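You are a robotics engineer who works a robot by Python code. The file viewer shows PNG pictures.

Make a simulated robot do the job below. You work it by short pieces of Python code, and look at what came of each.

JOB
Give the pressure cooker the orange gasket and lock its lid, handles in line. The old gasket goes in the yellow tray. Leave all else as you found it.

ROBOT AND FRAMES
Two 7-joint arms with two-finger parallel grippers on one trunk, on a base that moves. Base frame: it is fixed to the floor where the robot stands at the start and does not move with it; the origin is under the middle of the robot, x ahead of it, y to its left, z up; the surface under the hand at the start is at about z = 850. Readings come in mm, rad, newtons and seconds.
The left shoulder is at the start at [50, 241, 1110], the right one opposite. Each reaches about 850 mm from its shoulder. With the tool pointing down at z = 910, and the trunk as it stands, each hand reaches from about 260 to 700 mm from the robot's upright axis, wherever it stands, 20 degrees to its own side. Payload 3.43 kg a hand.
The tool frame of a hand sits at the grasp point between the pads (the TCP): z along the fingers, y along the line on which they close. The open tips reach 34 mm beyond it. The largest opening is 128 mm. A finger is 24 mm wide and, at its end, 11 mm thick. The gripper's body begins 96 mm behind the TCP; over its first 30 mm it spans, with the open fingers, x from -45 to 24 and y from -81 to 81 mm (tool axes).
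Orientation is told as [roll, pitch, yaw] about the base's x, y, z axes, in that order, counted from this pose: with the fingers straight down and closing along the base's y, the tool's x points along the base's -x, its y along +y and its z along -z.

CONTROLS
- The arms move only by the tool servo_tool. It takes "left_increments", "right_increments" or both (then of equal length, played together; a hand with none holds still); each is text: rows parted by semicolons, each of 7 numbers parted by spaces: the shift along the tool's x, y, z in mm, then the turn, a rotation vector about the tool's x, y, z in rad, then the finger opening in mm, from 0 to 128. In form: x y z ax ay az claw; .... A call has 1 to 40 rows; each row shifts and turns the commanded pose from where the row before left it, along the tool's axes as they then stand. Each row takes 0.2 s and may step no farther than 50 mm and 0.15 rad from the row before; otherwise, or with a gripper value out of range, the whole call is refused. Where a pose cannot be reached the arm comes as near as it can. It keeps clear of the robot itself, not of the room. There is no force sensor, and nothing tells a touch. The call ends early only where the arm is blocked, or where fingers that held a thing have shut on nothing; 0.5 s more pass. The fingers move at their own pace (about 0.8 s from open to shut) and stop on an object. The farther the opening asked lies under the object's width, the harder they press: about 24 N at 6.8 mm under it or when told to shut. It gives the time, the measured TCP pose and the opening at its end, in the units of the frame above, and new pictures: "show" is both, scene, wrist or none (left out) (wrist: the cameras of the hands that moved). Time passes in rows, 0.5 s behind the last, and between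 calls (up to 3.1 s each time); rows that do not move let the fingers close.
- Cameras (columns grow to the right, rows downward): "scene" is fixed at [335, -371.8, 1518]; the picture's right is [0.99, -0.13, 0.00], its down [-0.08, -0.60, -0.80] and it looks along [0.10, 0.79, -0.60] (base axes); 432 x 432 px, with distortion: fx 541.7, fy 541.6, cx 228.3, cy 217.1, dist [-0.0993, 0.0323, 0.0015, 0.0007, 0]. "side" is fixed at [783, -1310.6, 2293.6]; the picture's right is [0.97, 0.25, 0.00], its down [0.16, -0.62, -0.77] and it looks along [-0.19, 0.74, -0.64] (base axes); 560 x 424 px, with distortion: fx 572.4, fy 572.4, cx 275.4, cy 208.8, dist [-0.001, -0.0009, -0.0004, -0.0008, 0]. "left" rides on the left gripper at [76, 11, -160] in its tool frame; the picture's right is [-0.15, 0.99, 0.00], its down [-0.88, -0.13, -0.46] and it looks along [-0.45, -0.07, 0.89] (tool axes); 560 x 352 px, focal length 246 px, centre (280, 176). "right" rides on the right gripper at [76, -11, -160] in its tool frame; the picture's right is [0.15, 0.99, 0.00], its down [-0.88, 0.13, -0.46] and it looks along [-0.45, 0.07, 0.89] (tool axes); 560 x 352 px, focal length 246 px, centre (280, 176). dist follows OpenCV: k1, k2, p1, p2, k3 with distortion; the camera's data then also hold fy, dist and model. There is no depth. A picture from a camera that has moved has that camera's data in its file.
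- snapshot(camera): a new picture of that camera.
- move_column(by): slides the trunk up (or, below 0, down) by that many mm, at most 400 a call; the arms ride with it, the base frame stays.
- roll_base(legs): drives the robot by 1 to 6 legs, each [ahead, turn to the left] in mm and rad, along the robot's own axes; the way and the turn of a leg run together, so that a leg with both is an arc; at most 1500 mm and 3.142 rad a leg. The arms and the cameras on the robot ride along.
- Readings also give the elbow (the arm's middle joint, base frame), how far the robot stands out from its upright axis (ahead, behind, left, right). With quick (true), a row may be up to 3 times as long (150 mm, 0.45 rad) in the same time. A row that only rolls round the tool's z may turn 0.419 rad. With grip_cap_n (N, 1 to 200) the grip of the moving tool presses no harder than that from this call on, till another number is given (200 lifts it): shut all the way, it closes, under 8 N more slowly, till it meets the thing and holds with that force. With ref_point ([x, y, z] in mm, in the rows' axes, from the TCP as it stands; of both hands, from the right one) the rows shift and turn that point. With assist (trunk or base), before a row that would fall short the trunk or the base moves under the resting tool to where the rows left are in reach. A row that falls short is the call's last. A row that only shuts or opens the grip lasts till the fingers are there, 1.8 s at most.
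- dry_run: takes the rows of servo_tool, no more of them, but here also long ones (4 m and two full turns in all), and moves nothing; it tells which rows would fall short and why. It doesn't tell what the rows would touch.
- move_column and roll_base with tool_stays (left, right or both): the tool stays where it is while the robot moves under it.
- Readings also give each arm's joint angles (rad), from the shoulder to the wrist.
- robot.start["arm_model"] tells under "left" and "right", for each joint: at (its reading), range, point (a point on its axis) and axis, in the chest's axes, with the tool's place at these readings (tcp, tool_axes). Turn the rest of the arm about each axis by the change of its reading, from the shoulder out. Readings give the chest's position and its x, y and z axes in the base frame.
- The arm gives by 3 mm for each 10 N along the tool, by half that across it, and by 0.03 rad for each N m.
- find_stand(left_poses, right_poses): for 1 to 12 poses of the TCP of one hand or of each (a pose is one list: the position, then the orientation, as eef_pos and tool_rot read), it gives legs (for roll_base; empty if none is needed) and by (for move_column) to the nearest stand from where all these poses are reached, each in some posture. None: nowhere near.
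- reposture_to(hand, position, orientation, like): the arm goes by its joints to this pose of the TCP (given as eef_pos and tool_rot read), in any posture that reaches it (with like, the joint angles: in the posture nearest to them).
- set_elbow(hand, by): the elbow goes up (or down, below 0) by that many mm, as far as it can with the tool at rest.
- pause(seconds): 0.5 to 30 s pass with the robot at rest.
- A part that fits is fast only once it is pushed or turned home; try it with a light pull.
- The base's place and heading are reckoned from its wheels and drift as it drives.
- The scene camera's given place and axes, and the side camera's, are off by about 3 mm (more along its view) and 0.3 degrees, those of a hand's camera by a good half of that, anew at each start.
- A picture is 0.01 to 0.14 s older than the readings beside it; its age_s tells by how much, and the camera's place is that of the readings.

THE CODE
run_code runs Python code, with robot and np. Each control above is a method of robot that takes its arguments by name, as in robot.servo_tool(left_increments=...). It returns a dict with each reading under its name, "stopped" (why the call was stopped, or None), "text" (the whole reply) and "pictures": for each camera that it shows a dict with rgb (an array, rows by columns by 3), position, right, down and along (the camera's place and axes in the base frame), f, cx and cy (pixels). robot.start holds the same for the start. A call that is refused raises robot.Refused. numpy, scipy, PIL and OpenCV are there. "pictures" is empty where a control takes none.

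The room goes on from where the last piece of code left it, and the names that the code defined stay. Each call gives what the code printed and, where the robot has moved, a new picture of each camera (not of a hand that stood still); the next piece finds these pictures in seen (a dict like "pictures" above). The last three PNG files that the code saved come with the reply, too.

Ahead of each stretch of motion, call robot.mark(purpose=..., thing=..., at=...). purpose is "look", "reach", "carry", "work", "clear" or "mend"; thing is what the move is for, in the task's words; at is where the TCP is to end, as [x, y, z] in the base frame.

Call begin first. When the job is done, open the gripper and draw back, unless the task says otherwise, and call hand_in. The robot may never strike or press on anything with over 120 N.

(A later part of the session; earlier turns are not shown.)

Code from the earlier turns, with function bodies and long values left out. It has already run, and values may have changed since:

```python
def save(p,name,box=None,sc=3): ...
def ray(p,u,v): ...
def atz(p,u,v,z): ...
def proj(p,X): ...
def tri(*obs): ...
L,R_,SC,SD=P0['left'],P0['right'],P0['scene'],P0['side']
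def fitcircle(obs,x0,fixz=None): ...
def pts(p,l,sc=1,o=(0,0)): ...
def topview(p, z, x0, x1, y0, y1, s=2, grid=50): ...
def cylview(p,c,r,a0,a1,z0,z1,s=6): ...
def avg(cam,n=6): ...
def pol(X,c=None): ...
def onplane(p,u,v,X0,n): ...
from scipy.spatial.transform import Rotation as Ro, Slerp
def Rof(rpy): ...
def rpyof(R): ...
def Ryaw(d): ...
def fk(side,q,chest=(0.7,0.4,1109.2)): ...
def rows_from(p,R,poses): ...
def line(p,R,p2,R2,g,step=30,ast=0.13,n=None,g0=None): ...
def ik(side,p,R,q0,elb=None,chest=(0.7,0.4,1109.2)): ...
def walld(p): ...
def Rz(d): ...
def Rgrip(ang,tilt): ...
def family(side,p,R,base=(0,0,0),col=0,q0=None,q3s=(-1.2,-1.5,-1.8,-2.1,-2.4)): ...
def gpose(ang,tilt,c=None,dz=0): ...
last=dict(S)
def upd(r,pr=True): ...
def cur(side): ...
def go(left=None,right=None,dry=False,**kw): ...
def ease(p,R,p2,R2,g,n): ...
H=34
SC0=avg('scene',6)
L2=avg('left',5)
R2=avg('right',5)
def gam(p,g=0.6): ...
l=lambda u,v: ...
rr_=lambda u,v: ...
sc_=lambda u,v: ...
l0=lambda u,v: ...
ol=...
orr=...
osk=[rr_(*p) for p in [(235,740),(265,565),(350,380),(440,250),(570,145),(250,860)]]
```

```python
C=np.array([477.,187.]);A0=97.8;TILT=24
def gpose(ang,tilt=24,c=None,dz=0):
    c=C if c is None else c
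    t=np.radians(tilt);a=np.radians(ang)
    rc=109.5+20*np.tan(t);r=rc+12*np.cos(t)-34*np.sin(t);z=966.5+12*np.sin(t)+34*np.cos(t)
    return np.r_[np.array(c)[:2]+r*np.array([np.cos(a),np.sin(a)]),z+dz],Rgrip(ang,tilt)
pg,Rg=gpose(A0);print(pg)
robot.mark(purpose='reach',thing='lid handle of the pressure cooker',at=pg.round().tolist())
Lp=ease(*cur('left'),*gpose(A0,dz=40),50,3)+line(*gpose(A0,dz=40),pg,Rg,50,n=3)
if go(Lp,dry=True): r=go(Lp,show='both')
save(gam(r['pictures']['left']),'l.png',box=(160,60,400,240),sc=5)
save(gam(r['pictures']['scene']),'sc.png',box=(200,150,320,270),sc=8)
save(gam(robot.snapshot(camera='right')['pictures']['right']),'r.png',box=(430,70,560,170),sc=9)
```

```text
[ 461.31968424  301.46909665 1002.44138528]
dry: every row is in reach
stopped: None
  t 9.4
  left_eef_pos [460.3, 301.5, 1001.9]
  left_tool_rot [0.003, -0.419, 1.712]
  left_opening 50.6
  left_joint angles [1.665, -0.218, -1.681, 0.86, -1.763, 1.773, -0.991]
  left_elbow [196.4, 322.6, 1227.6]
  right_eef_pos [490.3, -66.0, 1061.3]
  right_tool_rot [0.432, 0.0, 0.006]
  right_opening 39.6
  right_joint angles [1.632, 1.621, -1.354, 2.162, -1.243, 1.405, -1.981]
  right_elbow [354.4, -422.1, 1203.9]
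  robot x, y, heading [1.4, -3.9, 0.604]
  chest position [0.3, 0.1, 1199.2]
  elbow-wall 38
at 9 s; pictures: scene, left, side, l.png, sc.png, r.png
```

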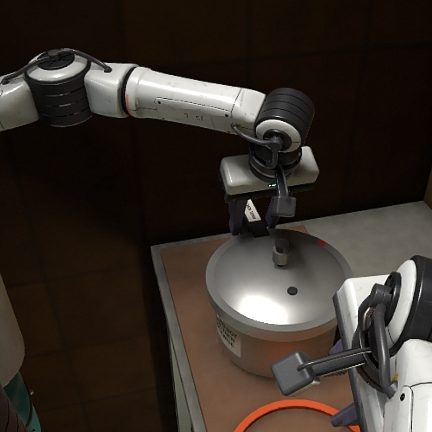

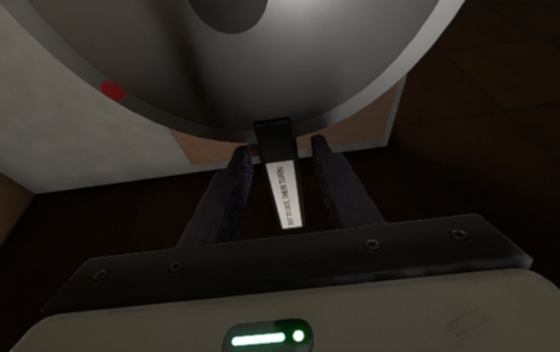

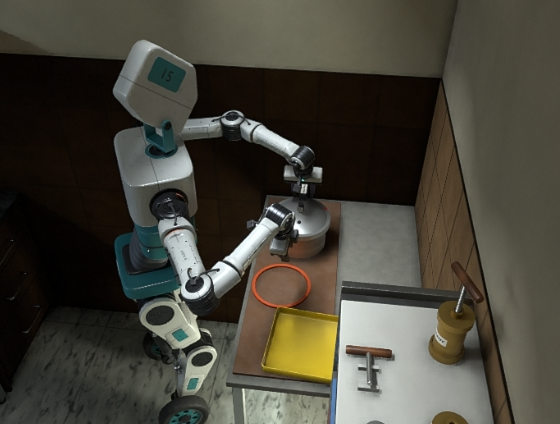

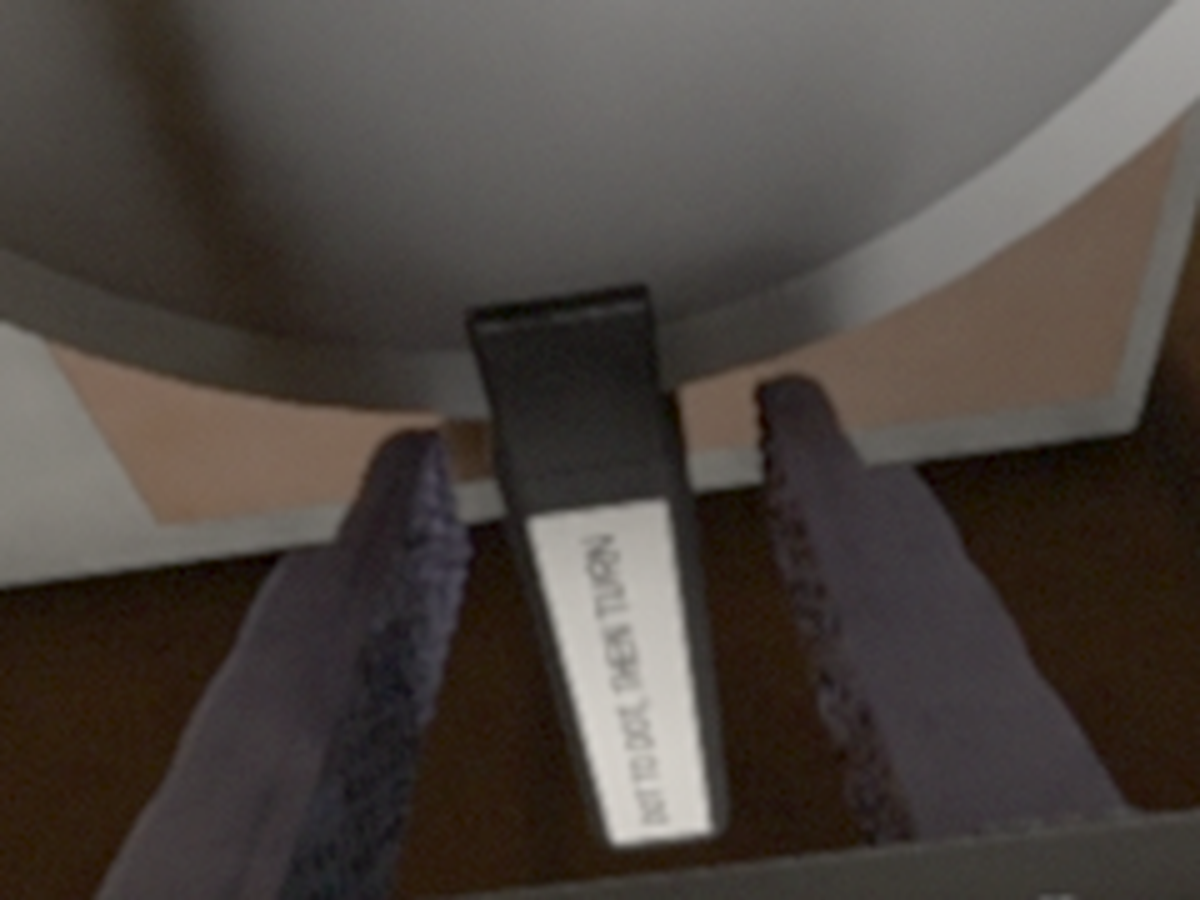

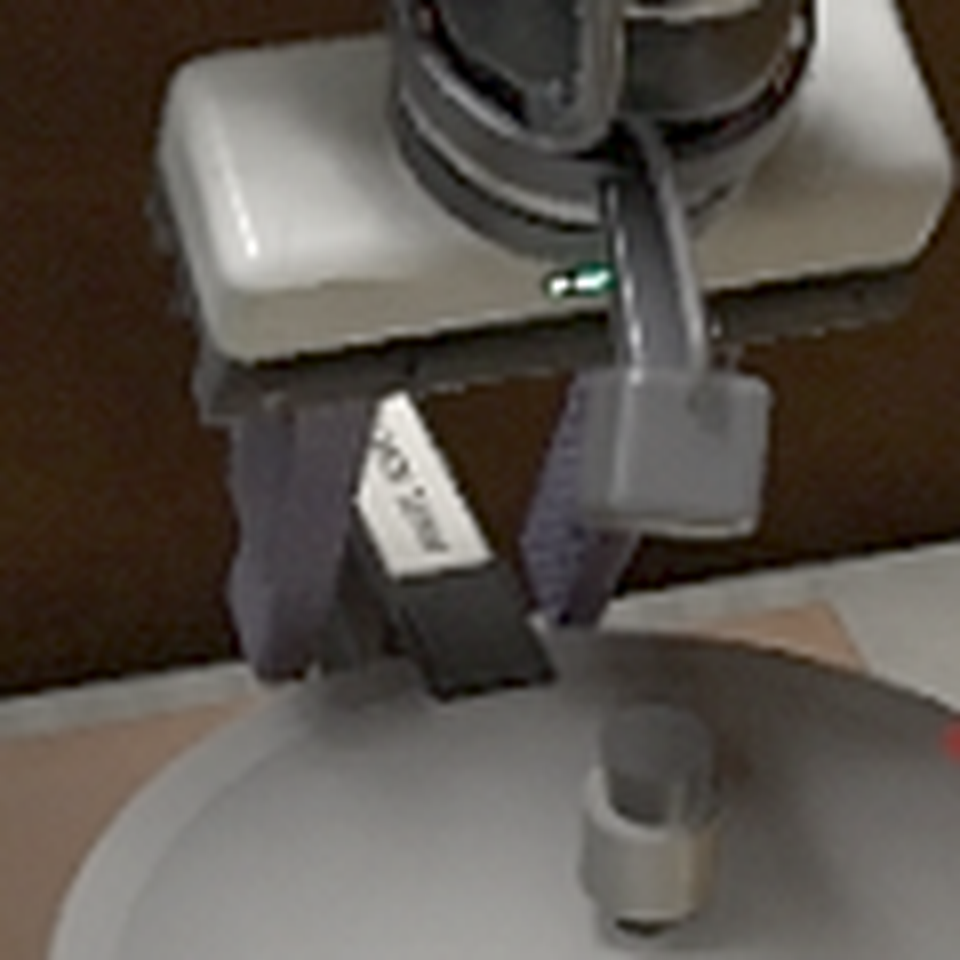

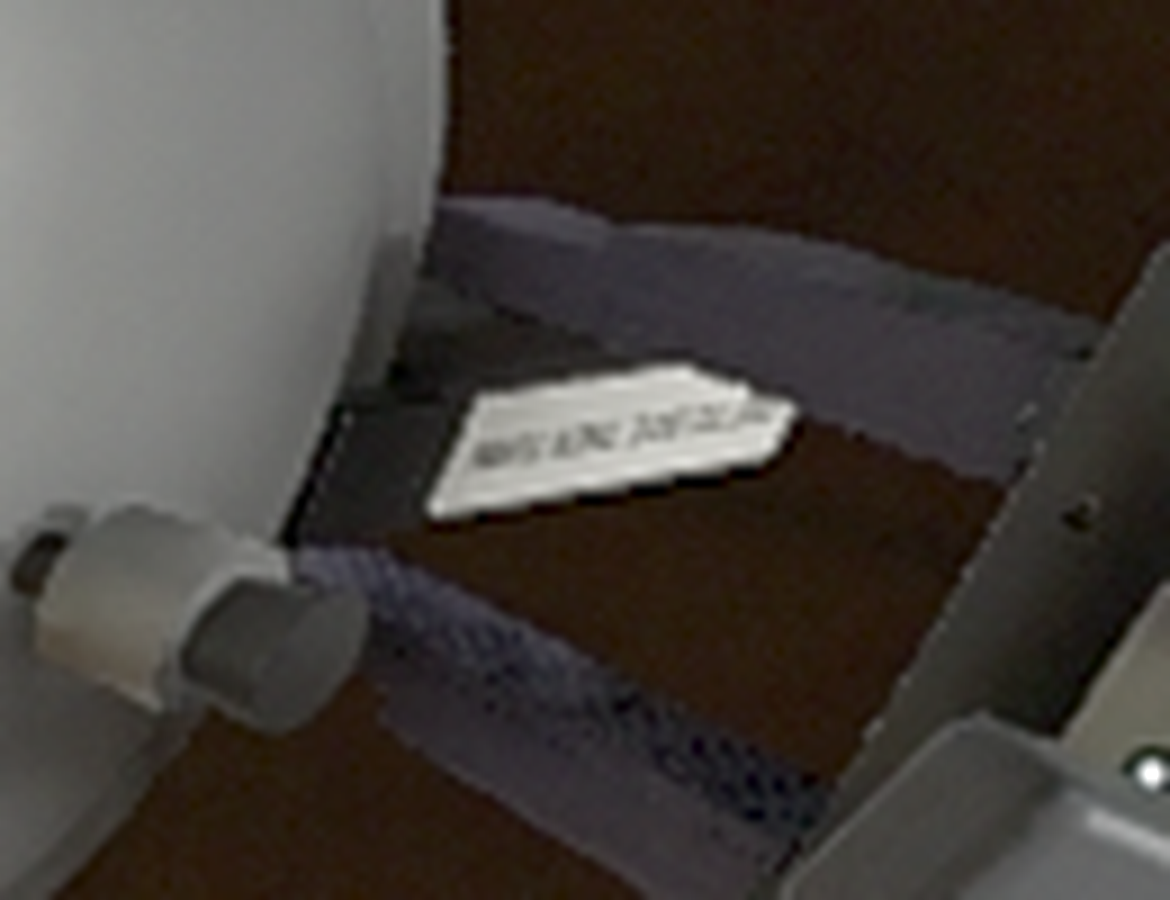

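```python
L3=r['pictures']['left'];l3=lambda u,v:(L3,160+u/5,60+v/5)
for n,o in dict(l1=[l(832,492),l3(666,500)],l2=[l(731,505),l3(528,518)],l3=[l(878,848),l3(712,833)],l4=[l(800,860),l3(612,847)],dot=[l(235,195),(L3,112,90.7)]).items():
    X,e=tri(*o);print(n,X,e,pol(X),pol(atz(*o[1],996)))
o3=[l3(*p) for p in [(20,330),(200,387),(400,413),(700,383),(900,310),(1100,187)]]+[(L3,1,13),(L3,464,1)]
print(fitcircle(ol+o3,[477,187,107,985]))
for n,o in dict(l1=[l(832,492),l3(666,500)]).items():pass
p,R=cur('left')
print((proj(L3,[p+R@np.array([sx*12,sy*25.3,34]) for sx in(1,-1) for sy in (-1,1)])-[160,60])*5)
```

```text
l1 [449.9 304.2 991.8] [0.1, 0.1] (120.3, 103.0, 991.8) (115.7, 103.2, 996.0)
l2 [471.  306.3 992.4] [0.0, 0.0] (119.5, 92.9, 992.4) (115.4, 93.0, 996.0)
l3 [435.1 408.5 994.3] [0.1, 0.1] (225.4, 100.7, 994.3) (222.1, 100.8, 996.0)
l4 [456.5 411.8 994.7] [0.1, 0.1] (225.7, 95.2, 994.7) (223.0, 95.2, 996.0)
dot [556.9 248.1 983.4] [0.5, 0.5] (100.6, 37.4, 983.4) (89.5, 36.5, 996.0)
(array([477.2, 185.5, 109.2, 982.3]), array([-1.3, -0.7,  0.2, -0.1,  0.1,  0.2,  1. ,  1. , -0. , -0.5, -0.7,
       -0.6, -0.9, -0.3,  0.3,  0.6,  2.4, -0.9]))
[[439.9659405  408.90560432]
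 [744.91465308 365.16294781]
 [468.33974894 538.65102441]
 [757.9723     499.21433733]]
at 9 s; pictures: none, as the robot has not moved
```

```python
C=np.array([476.8,186.5])
pg,Rg=gpose(A0,dz=-2)
r=go([(pg,Rg,30),(pg,Rg,0)],show='wrist')
Lg=r['pictures']['left'];PG=cur('left')
if 21<last['left_opening']<28:
    robot.mark(purpose='work',thing='lid of the pressure cooker (unlock)',at=gpose(A0+60,dz=-2)[0].round().tolist())
    r=go([(*gpose(A0+a,dz=-2),0) for a in (2,5,8,11,14,17,20)],show='both')
    save(gam(r['pictures']['left']),'l.png',sc=2.4)
    save(gam(r['pictures']['scene']),'sc.png',box=(170,130,370,390),sc=4)
```

```text
stopped: None
  t 10.4
  left_eef_pos [462.0, 301.4, 1000.6]
  left_tool_rot [-0.003, -0.418, 1.706]
  left_opening 29.9
  left_joint angles [1.663, -0.215, -1.682, 0.866, -1.765, 1.765, -0.993]
  left_elbow [195.0, 324.4, 1227.5]
  right_eef_pos [490.3, -66.3, 1061.3]
  right_tool_rot [0.432, 0.0, 0.006]
  right_opening 39.6
  right_joint angles [1.632, 1.621, -1.354, 2.162, -1.243, 1.405, -1.981]
  right_elbow [354.4, -422.1, 1203.9]
  robot x, y, heading [1.4, -3.9, 0.604]
  chest position [0.3, -0.1, 1199.2]
  elbow-wall 36
at 10 s; pictures: scene, left, side
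```

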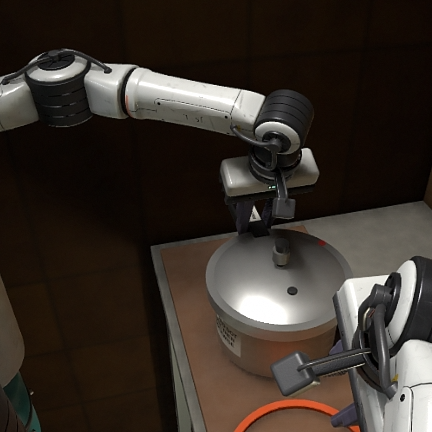

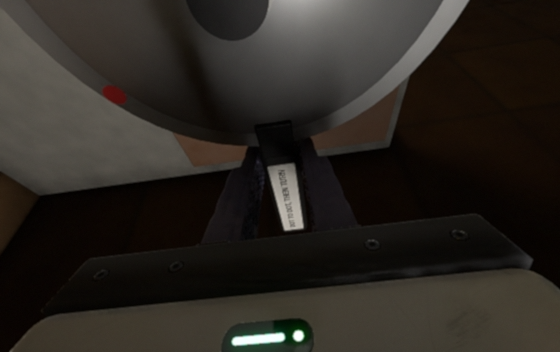

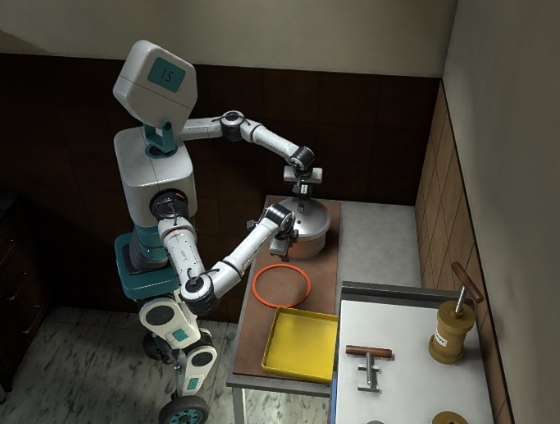

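```python
r=upd(robot.pause(seconds=0.5))
Lg=avg('left',4)
save(gam(Lg,0.5),'l.png',box=(200,100,360,240),sc=7)
```

```text
stopped: None
  t 10.9
  left_eef_pos [462.0, 301.5, 1000.6]
  left_tool_rot [-0.002, -0.418, 1.706]
  left_opening 29.9
  left_joint angles [1.663, -0.216, -1.681, 0.864, -1.765, 1.765, -0.993]
  left_elbow [195.0, 324.4, 1227.5]
  right_eef_pos [490.4, -66.3, 1061.3]
  right_tool_rot [0.432, 0.0, 0.006]
  right_opening 39.6
  right_joint angles [1.632, 1.621, -1.354, 2.162, -1.243, 1.407, -1.981]
  right_elbow [354.4, -422.1, 1203.9]
  robot x, y, heading [1.4, -3.9, 0.604]
  chest position [0.3, -0.1, 1199.2]
  elbow-wall 36
at 11 s; pictures: scene, side, l.png
```

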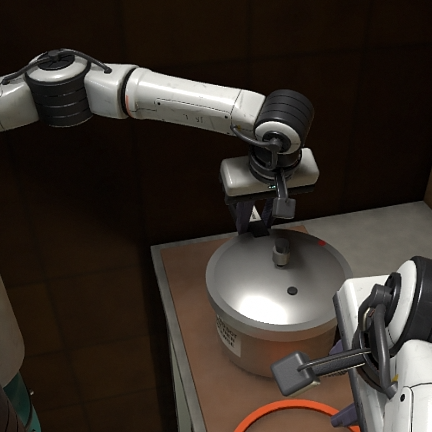

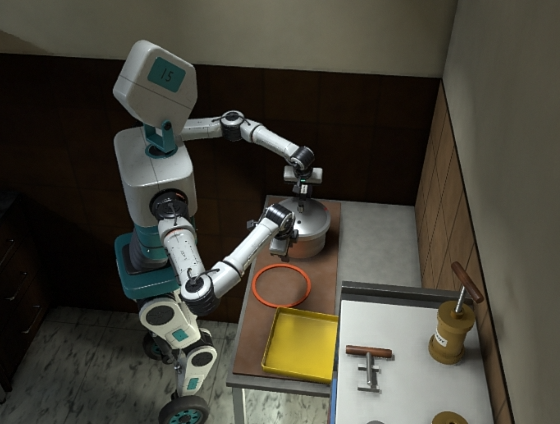

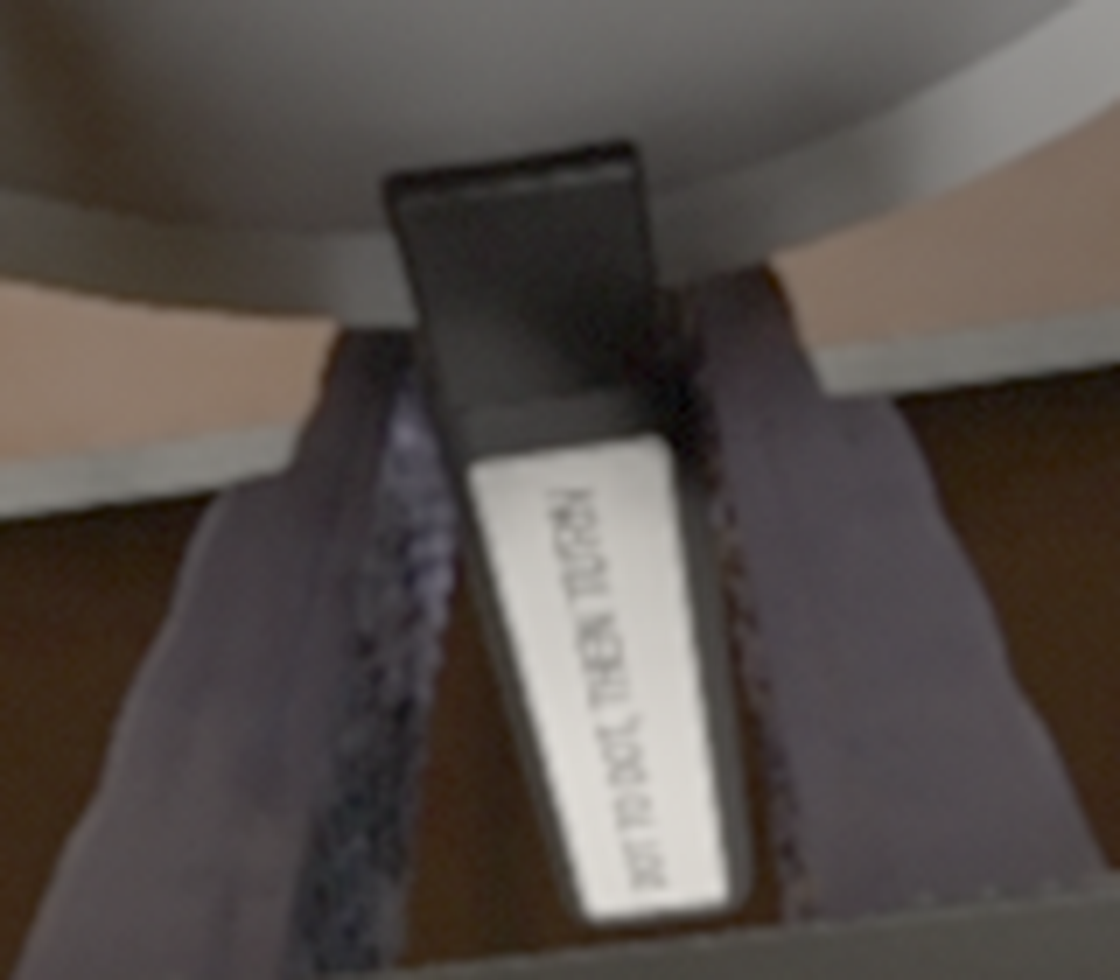

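```python
PG=cur('left');CMD={'left':cur('left'),'right':cur('right')}
def go(left=None,right=None,dry=False,**kw):
    a={}
    if left is not None:a['left_increments']=rows_from(*CMD['left'],left)
    if right is not None:a['right_increments']=rows_from(*CMD['right'],right)
    if dry:
        r=robot.dry_run(**a);print('dry:',r['text']);return 'every row is in reach' in r['text']
    r=upd(robot.servo_tool(**a,**kw))
    for s,pp in (('left',left),('right',right)):
        if pp is None: continue
        e=cur(s)[0]-pp[-1][0];w=Ro.from_matrix(cur(s)[1]@pp[-1][1].T).as_rotvec()
        print('  err',s,e.round(1),w.round(3))
        CMD[s]=cur(s) if r['stopped'] else (np.array(pp[-1][0],float),pp[-1][1])
    if r['stopped']:print(r['text'])
    return r
def lid(a,d=(0,0,0)):
    c=np.r_[C,0];return c+Rz(a)@(PG[0]-c)+np.array(d,float),Rz(a)@PG[1]
robot.mark(purpose='work',thing='lid of the pressure cooker (unlock)',at=lid(60)[0].round().tolist())
r=go([(*lid(a),0) for a in (2,5,8,11,14,17,20)],show='both')
save(gam(r['pictures']['left']),'l.png',sc=2.4)
save(gam(r['pictures']['scene']),'sc.png',box=(170,130,370,390),sc=4)
```

```text
stopped: None
  t 12.6
  left_eef_pos [422.8, 290.5, 1000.0]
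  left_tool_rot [-0.003, -0.417, 2.052]
  left_opening 29.9
  left_joint angles [1.677, -0.187, -1.696, 0.93, -1.637, 1.861, -0.616]
  left_elbow [194.1, 331.1, 1228.5]
  right_eef_pos [490.4, -65.8, 1061.4]
  right_tool_rot [0.432, 0.0, 0.006]
  right_opening 39.6
  right_joint angles [1.632, 1.621, -1.354, 2.162, -1.244, 1.405, -1.983]
  right_elbow [354.4, -422.1, 1203.9]
  robot x, y, heading [1.4, -3.9, 0.604]
  chest position [-0.3, -0.7, 1200.7]
  elbow-wall 29
  err left [-0.8  1.  -0.6] [-0.    -0.001 -0.003]
at 13 s; pictures: scene, left, side, l.png, sc.png
```

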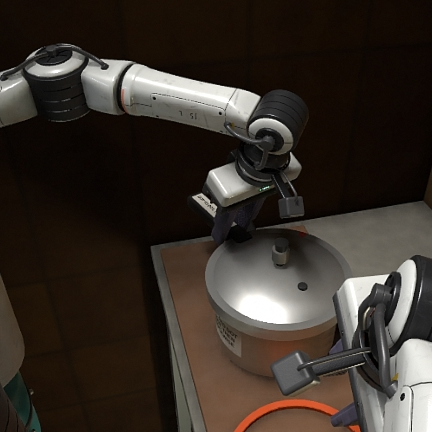

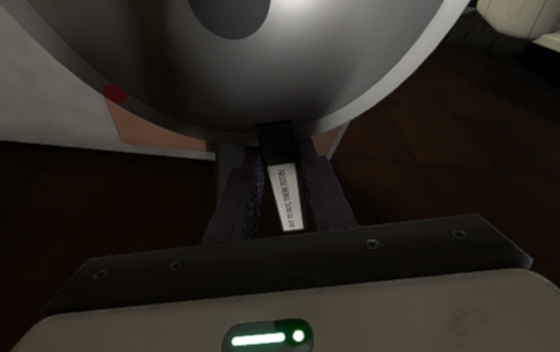

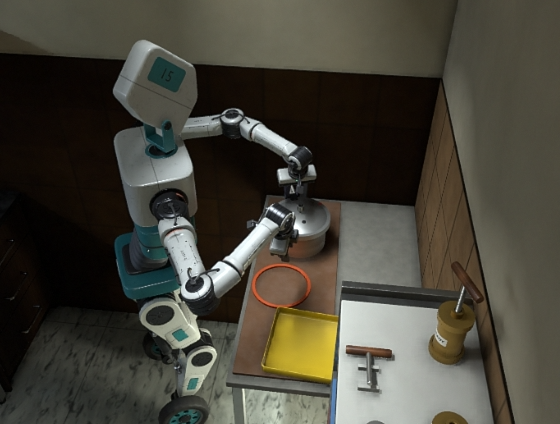

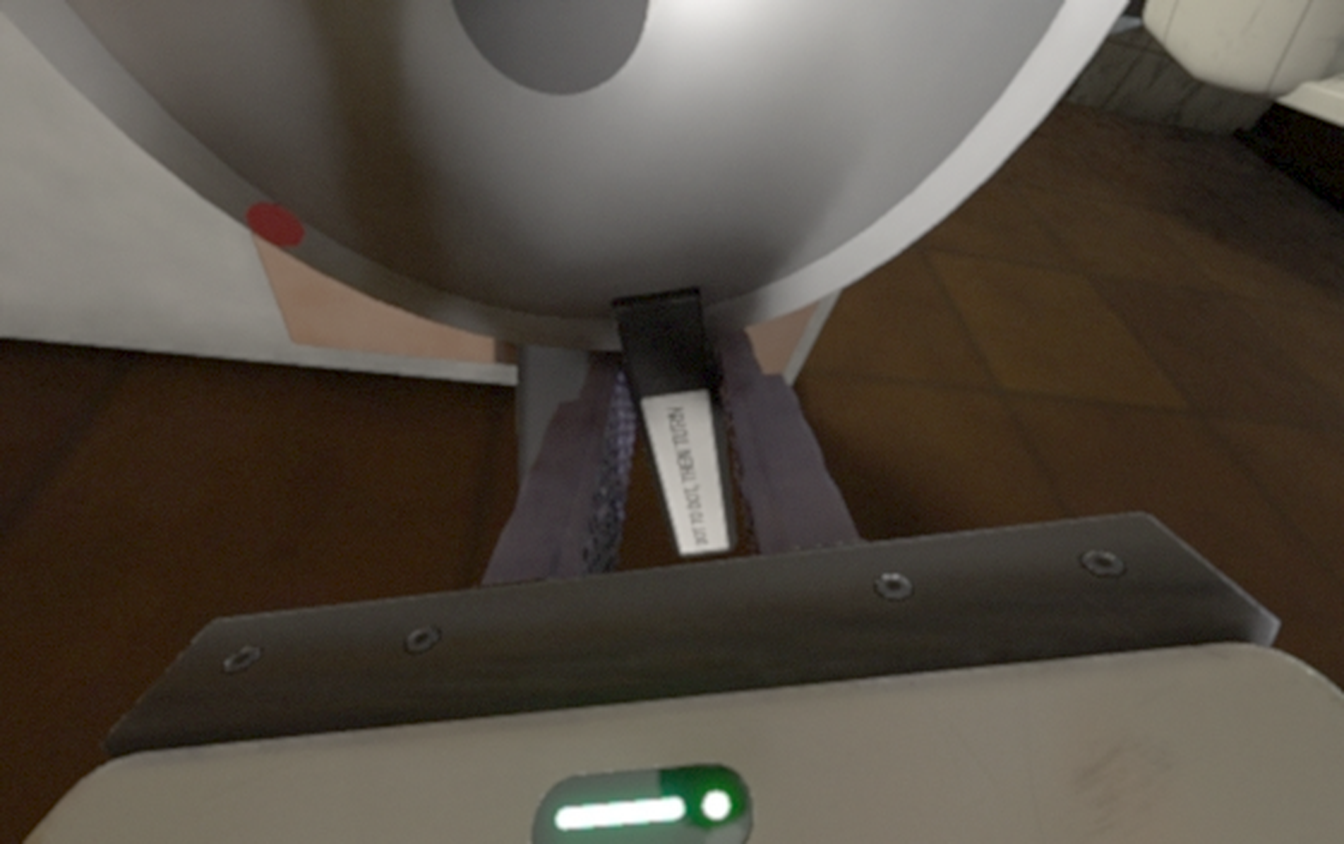

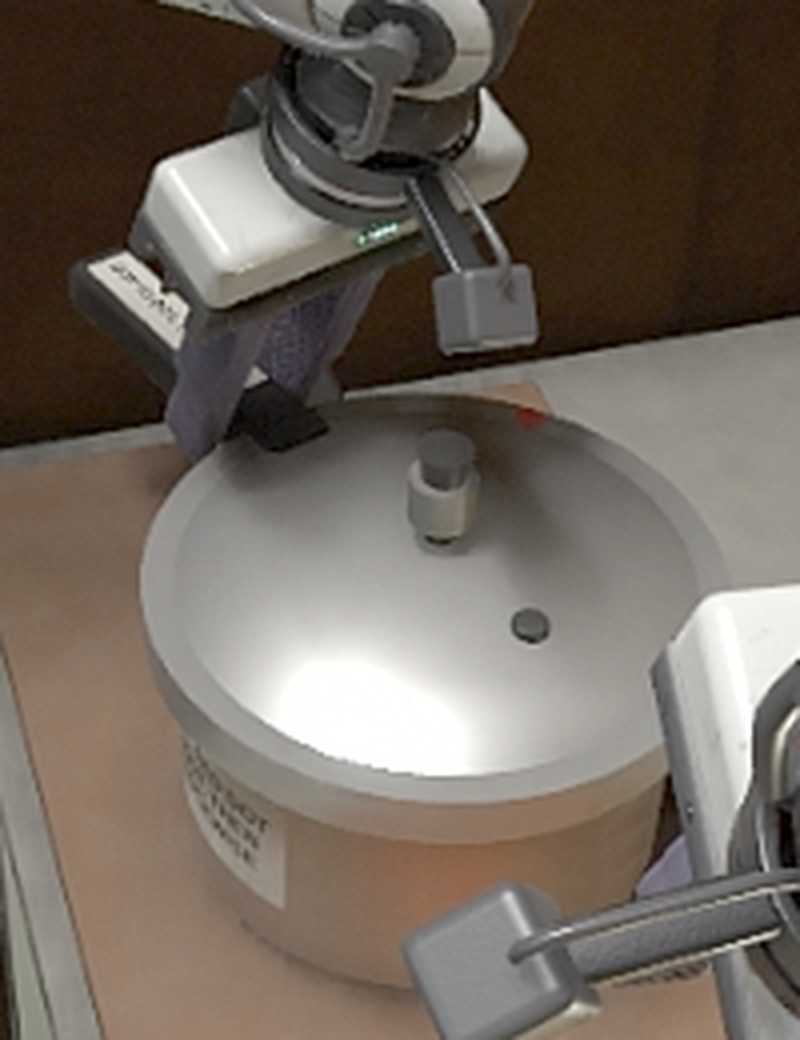

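```python
r=go([(*lid(a),0) for a in (23,27,31,35,38)],show='both')
save(gam(r['pictures']['left']),'l.png',sc=2.4)
save(gam(r['pictures']['scene']),'sc.png',box=(170,130,370,390),sc=4)
```

```text
stopped: None
  t 14.0
  left_eef_pos [393.2, 268.4, 999.7]
  left_tool_rot [-0.001, -0.417, 2.368]
  left_opening 29.9
  left_joint angles [1.728, -0.182, -1.78, 0.972, -1.415, 1.869, -0.262]
  left_elbow [191.3, 335.2, 1242.2]
  right_eef_pos [490.3, -66.1, 1061.3]
  right_tool_rot [0.432, 0.0, 0.006]
  right_opening 39.6
  right_joint angles [1.632, 1.621, -1.354, 2.162, -1.244, 1.405, -1.983]
  right_elbow [354.4, -422.1, 1203.9]
  robot x, y, heading [1.4, -3.9, 0.604]
  chest position [-0.3, -0.9, 1200.9]
  elbow-wall 25
  err left [-1.1  0.4 -0.9] [-0.001 -0.    -0.001]
at 14 s; pictures: scene, left, side, l.png, sc.png
```

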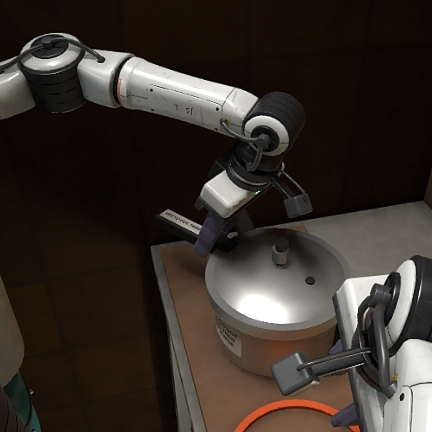

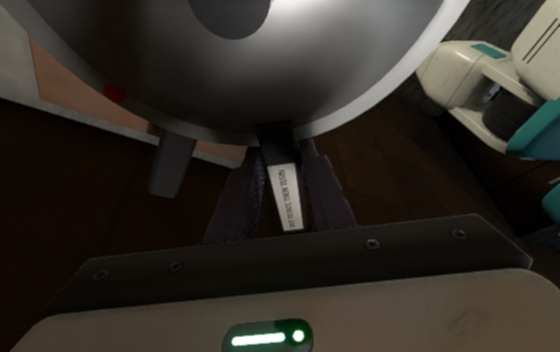

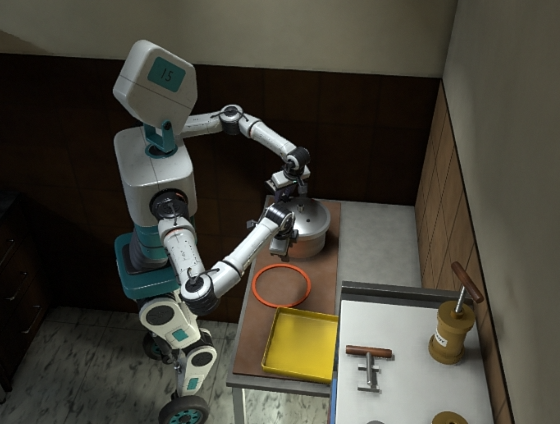

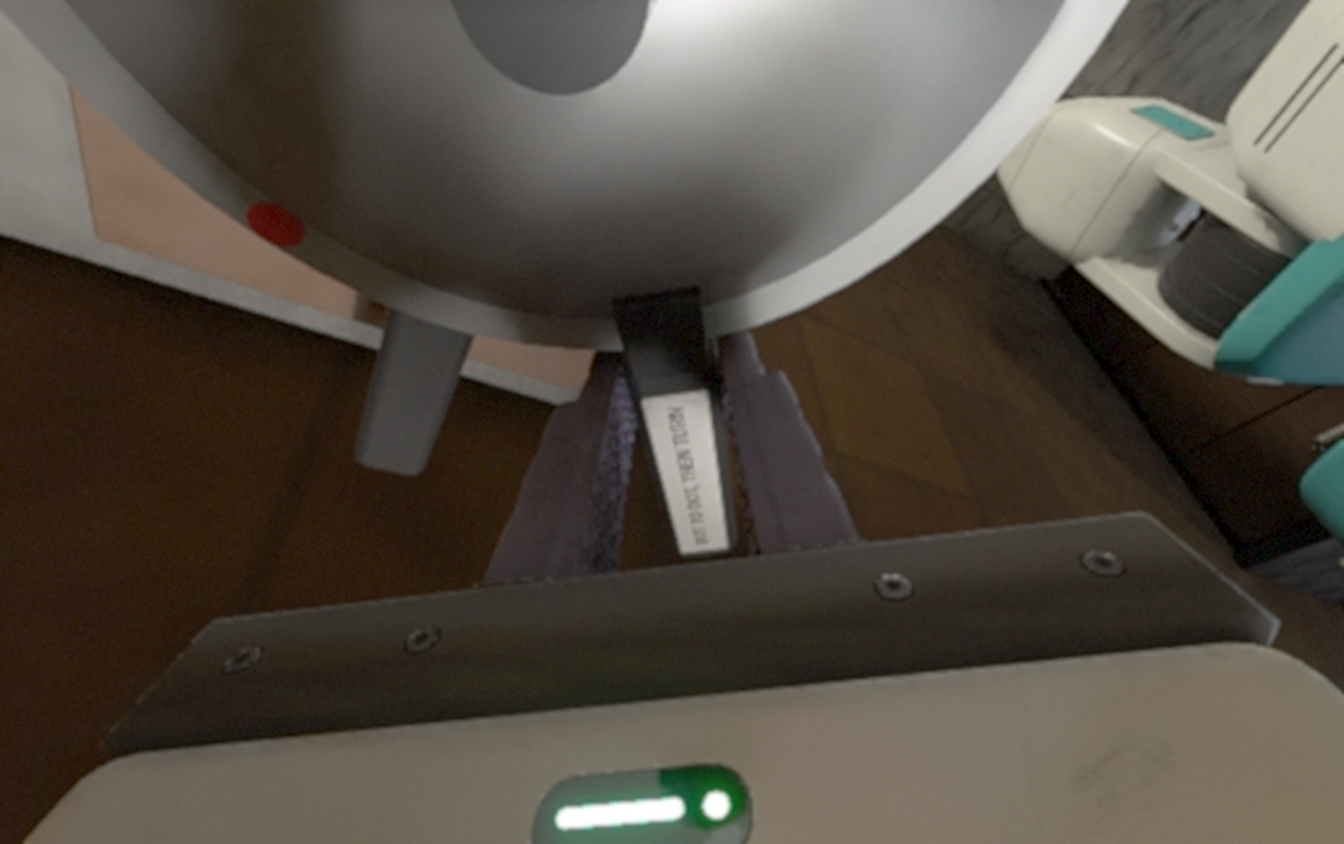

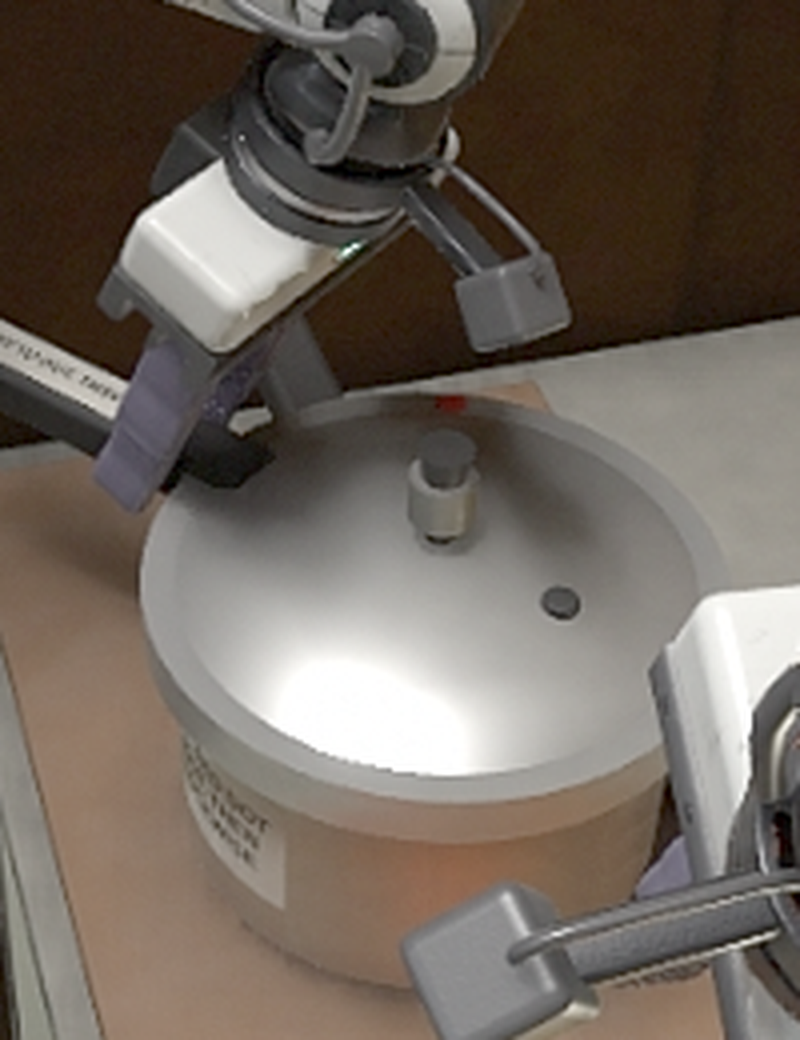

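```python
L4=r['pictures']['left']
print('pot handle',pol(atz(L4,388/2.4,470/2.4,957)),pol(atz(L4,430/2.4,324/2.4,957)),'dot',pol(atz(L4,275/2.4,224/2.4,983)))
Lp=[(*lid(a),0) for a in (41,45,49,53,57,60)]+[(*lid(60,(0,0,z)),0) for z in (1,3.5,6)]
if go(Lp,dry=True): r=go(Lp,show='both')
save(gam(r['pictures']['left']),'l.png',sc=2.4)
save(gam(r['pictures']['scene']),'sc.png',box=(170,130,370,390),sc=4)
save(gam(avg('right',3)),'r.png',box=(310,25,540,205),sc=6)
```

```text
pot handle (232.8, 99.0, 957.0) (136.1, 98.4, 957.0) dot (103.0, 75.5, 983.0)
dry: every row is in reach
stopped: None
  t 16.1
  left_eef_pos [369.2, 232.2, 1001.6]
  left_tool_rot [0.0, -0.422, 2.747]
  left_opening 29.9
  left_joint angles [1.749, -0.185, -1.799, 1.0, -1.216, 1.866, 0.155]
  left_elbow [192.2, 332.4, 1248.1]
  right_eef_pos [491.2, -65.7, 1061.2]
  right_tool_rot [0.432, 0.0, 0.007]
  right_opening 39.6
  right_joint angles [1.632, 1.621, -1.354, 2.162, -1.243, 1.405, -1.983]
  right_elbow [354.4, -422.1, 1203.9]
  robot x, y, heading [1.5, -3.9, 0.604]
  chest position [0.6, -0.3, 1199.7]
  elbow-wall 28
  err left [-0.6  1.  -5. ] [-0.     0.004 -0.005]
at 16 s; pictures: scene, left, side, l.png, sc.png, r.png
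```

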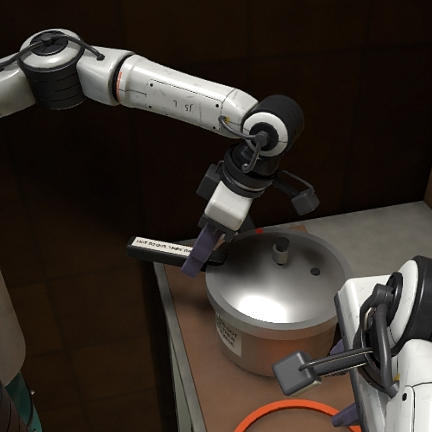

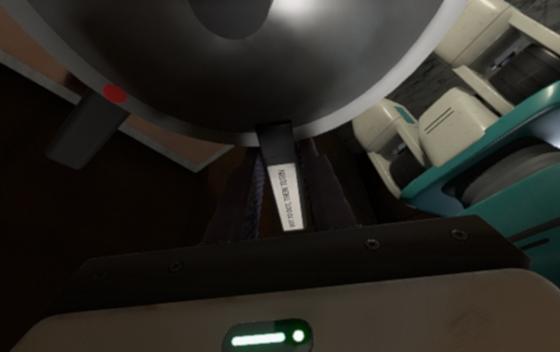

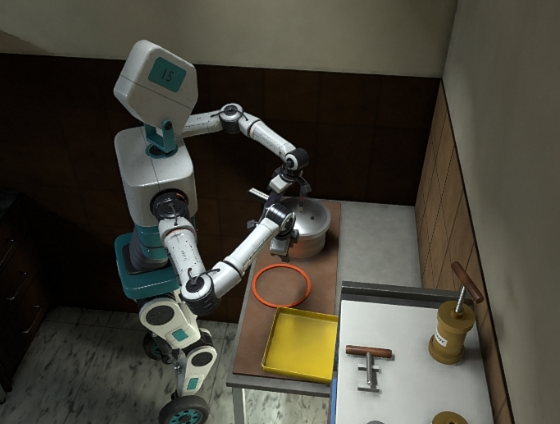

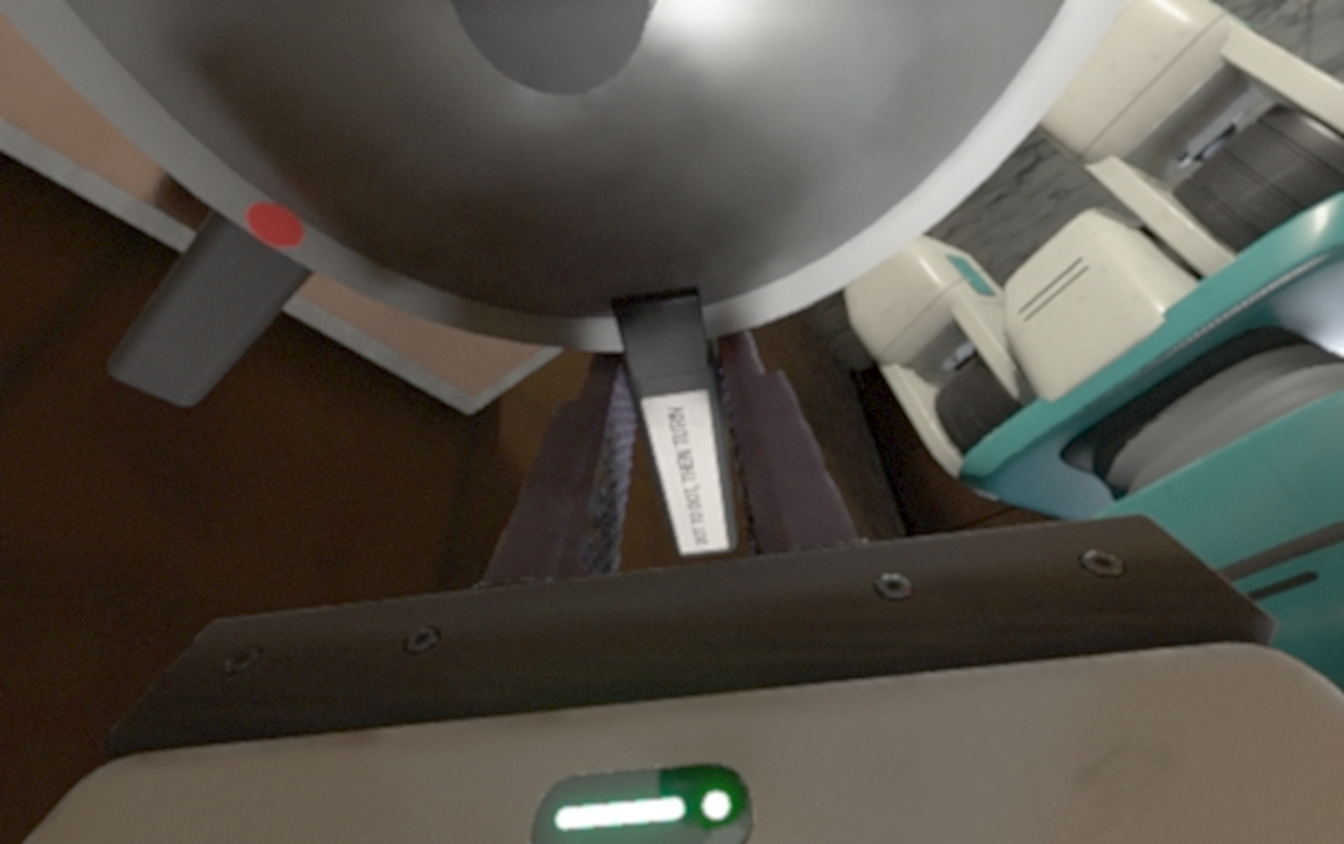

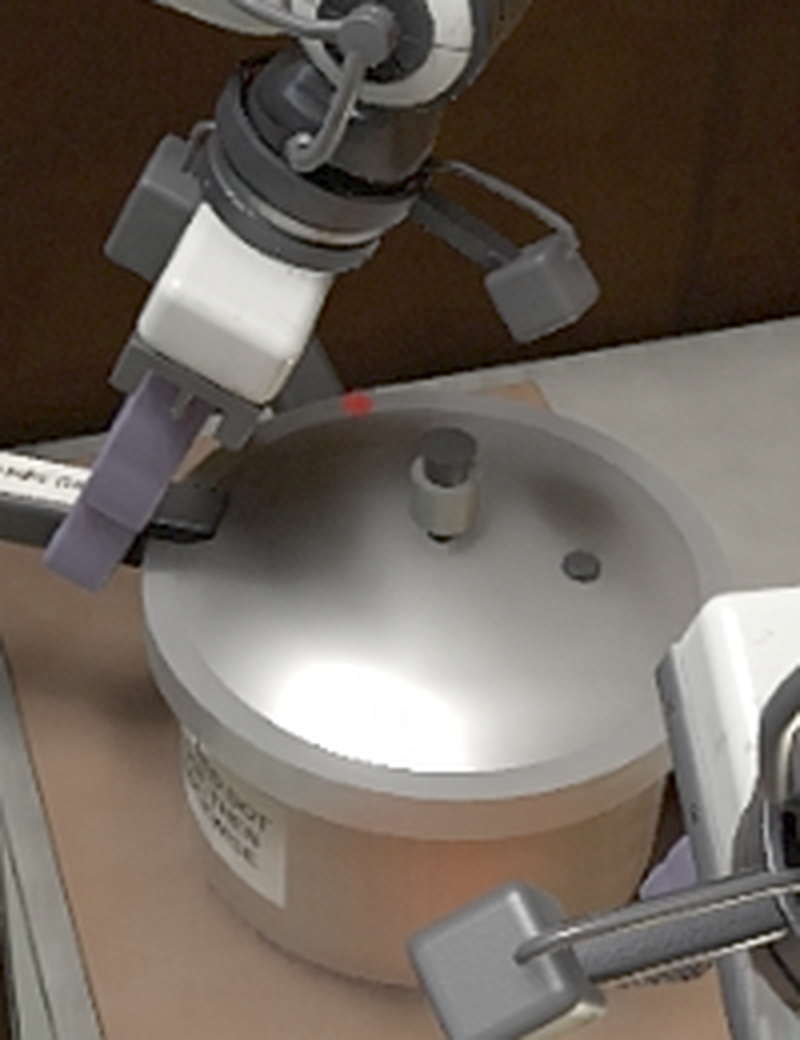

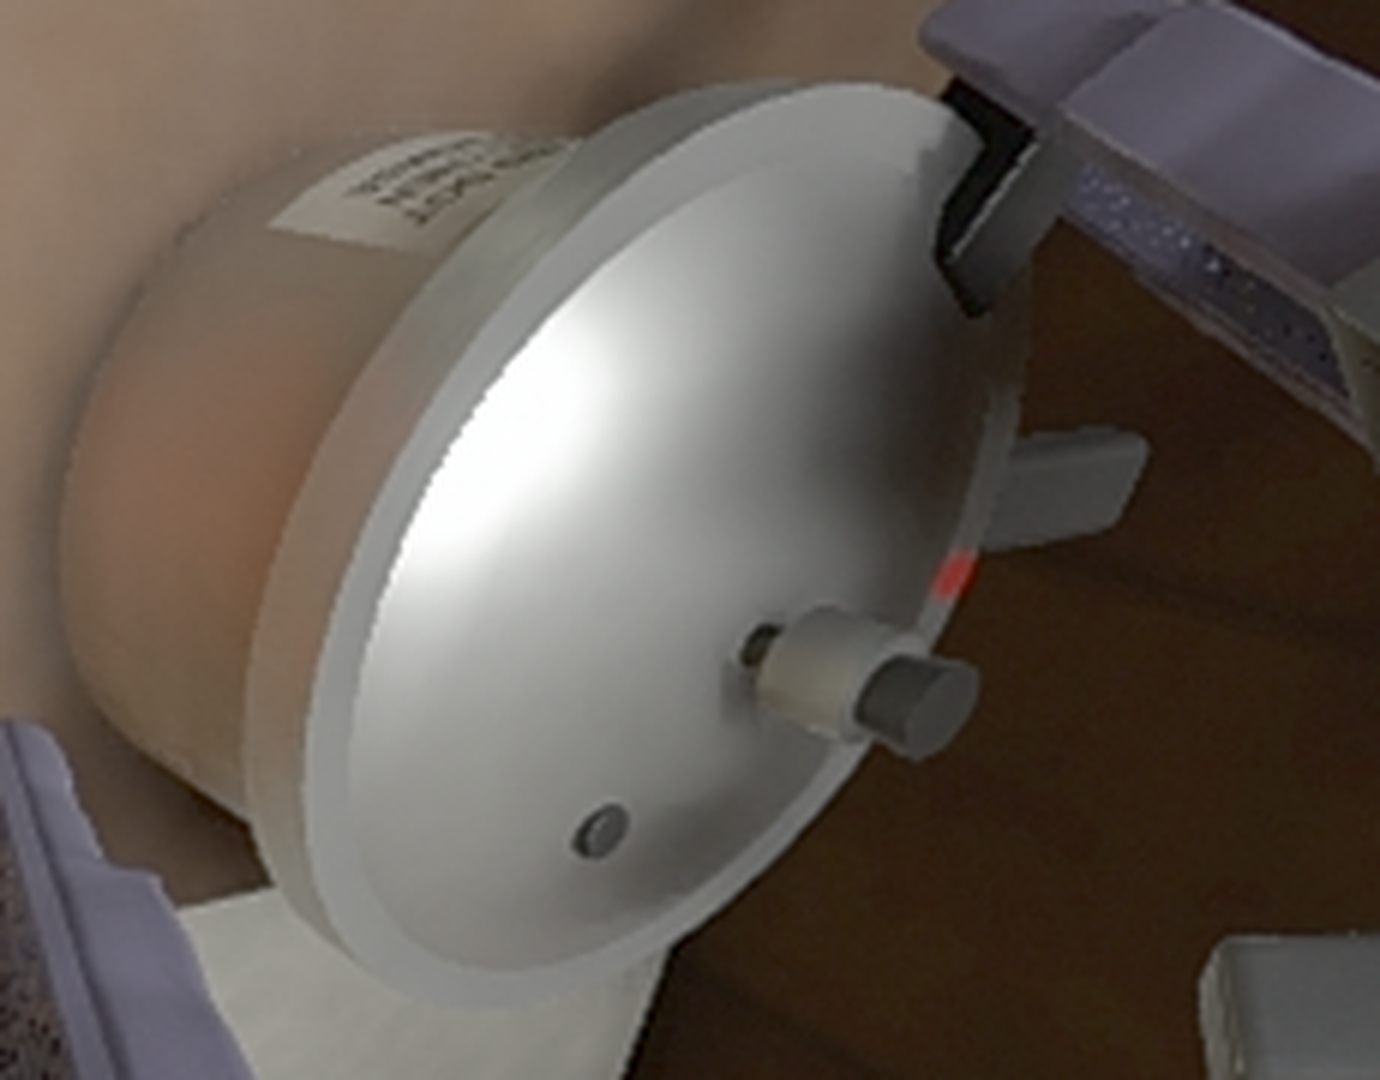

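```python
SCa=avg('scene',3);Ra=avg('right',3)
r=go([(*lid(60,(0,0,z)),0) for z in (8,10)],show='both')
SCb=avg('scene',3);Rb=avg('right',3)
save(np.hstack([gam(SCa)[200:390,190:350],gam(SCb)[200:390,190:350]]),'sc.png',sc=4.5)
save(gam(Rb),'r.png',box=(310,25,540,205),sc=6)
```

```text
stopped: None
  t 16.8
  left_eef_pos [368.3, 231.6, 1007.3]
  left_tool_rot [0.004, -0.421, 2.747]
  left_opening 29.9
  left_joint angles [1.754, -0.183, -1.794, 0.997, -1.211, 1.873, 0.155]
  left_elbow [190.0, 334.0, 1249.8]
  right_eef_pos [491.1, -65.5, 1061.3]
  right_tool_rot [0.432, 0.0, 0.007]
  right_opening 39.6
  right_joint angles [1.632, 1.621, -1.354, 2.162, -1.244, 1.405, -1.983]
  right_elbow [354.4, -422.1, 1203.9]
  robot x, y, heading [1.4, -3.9, 0.604]
  chest position [0.5, -0.3, 1199.8]
  elbow-wall 26
  err left [-1.5  0.4 -3.3] [-0.004  0.005 -0.004]
at 17 s; pictures: scene, left, side, sc.png, r.png
```

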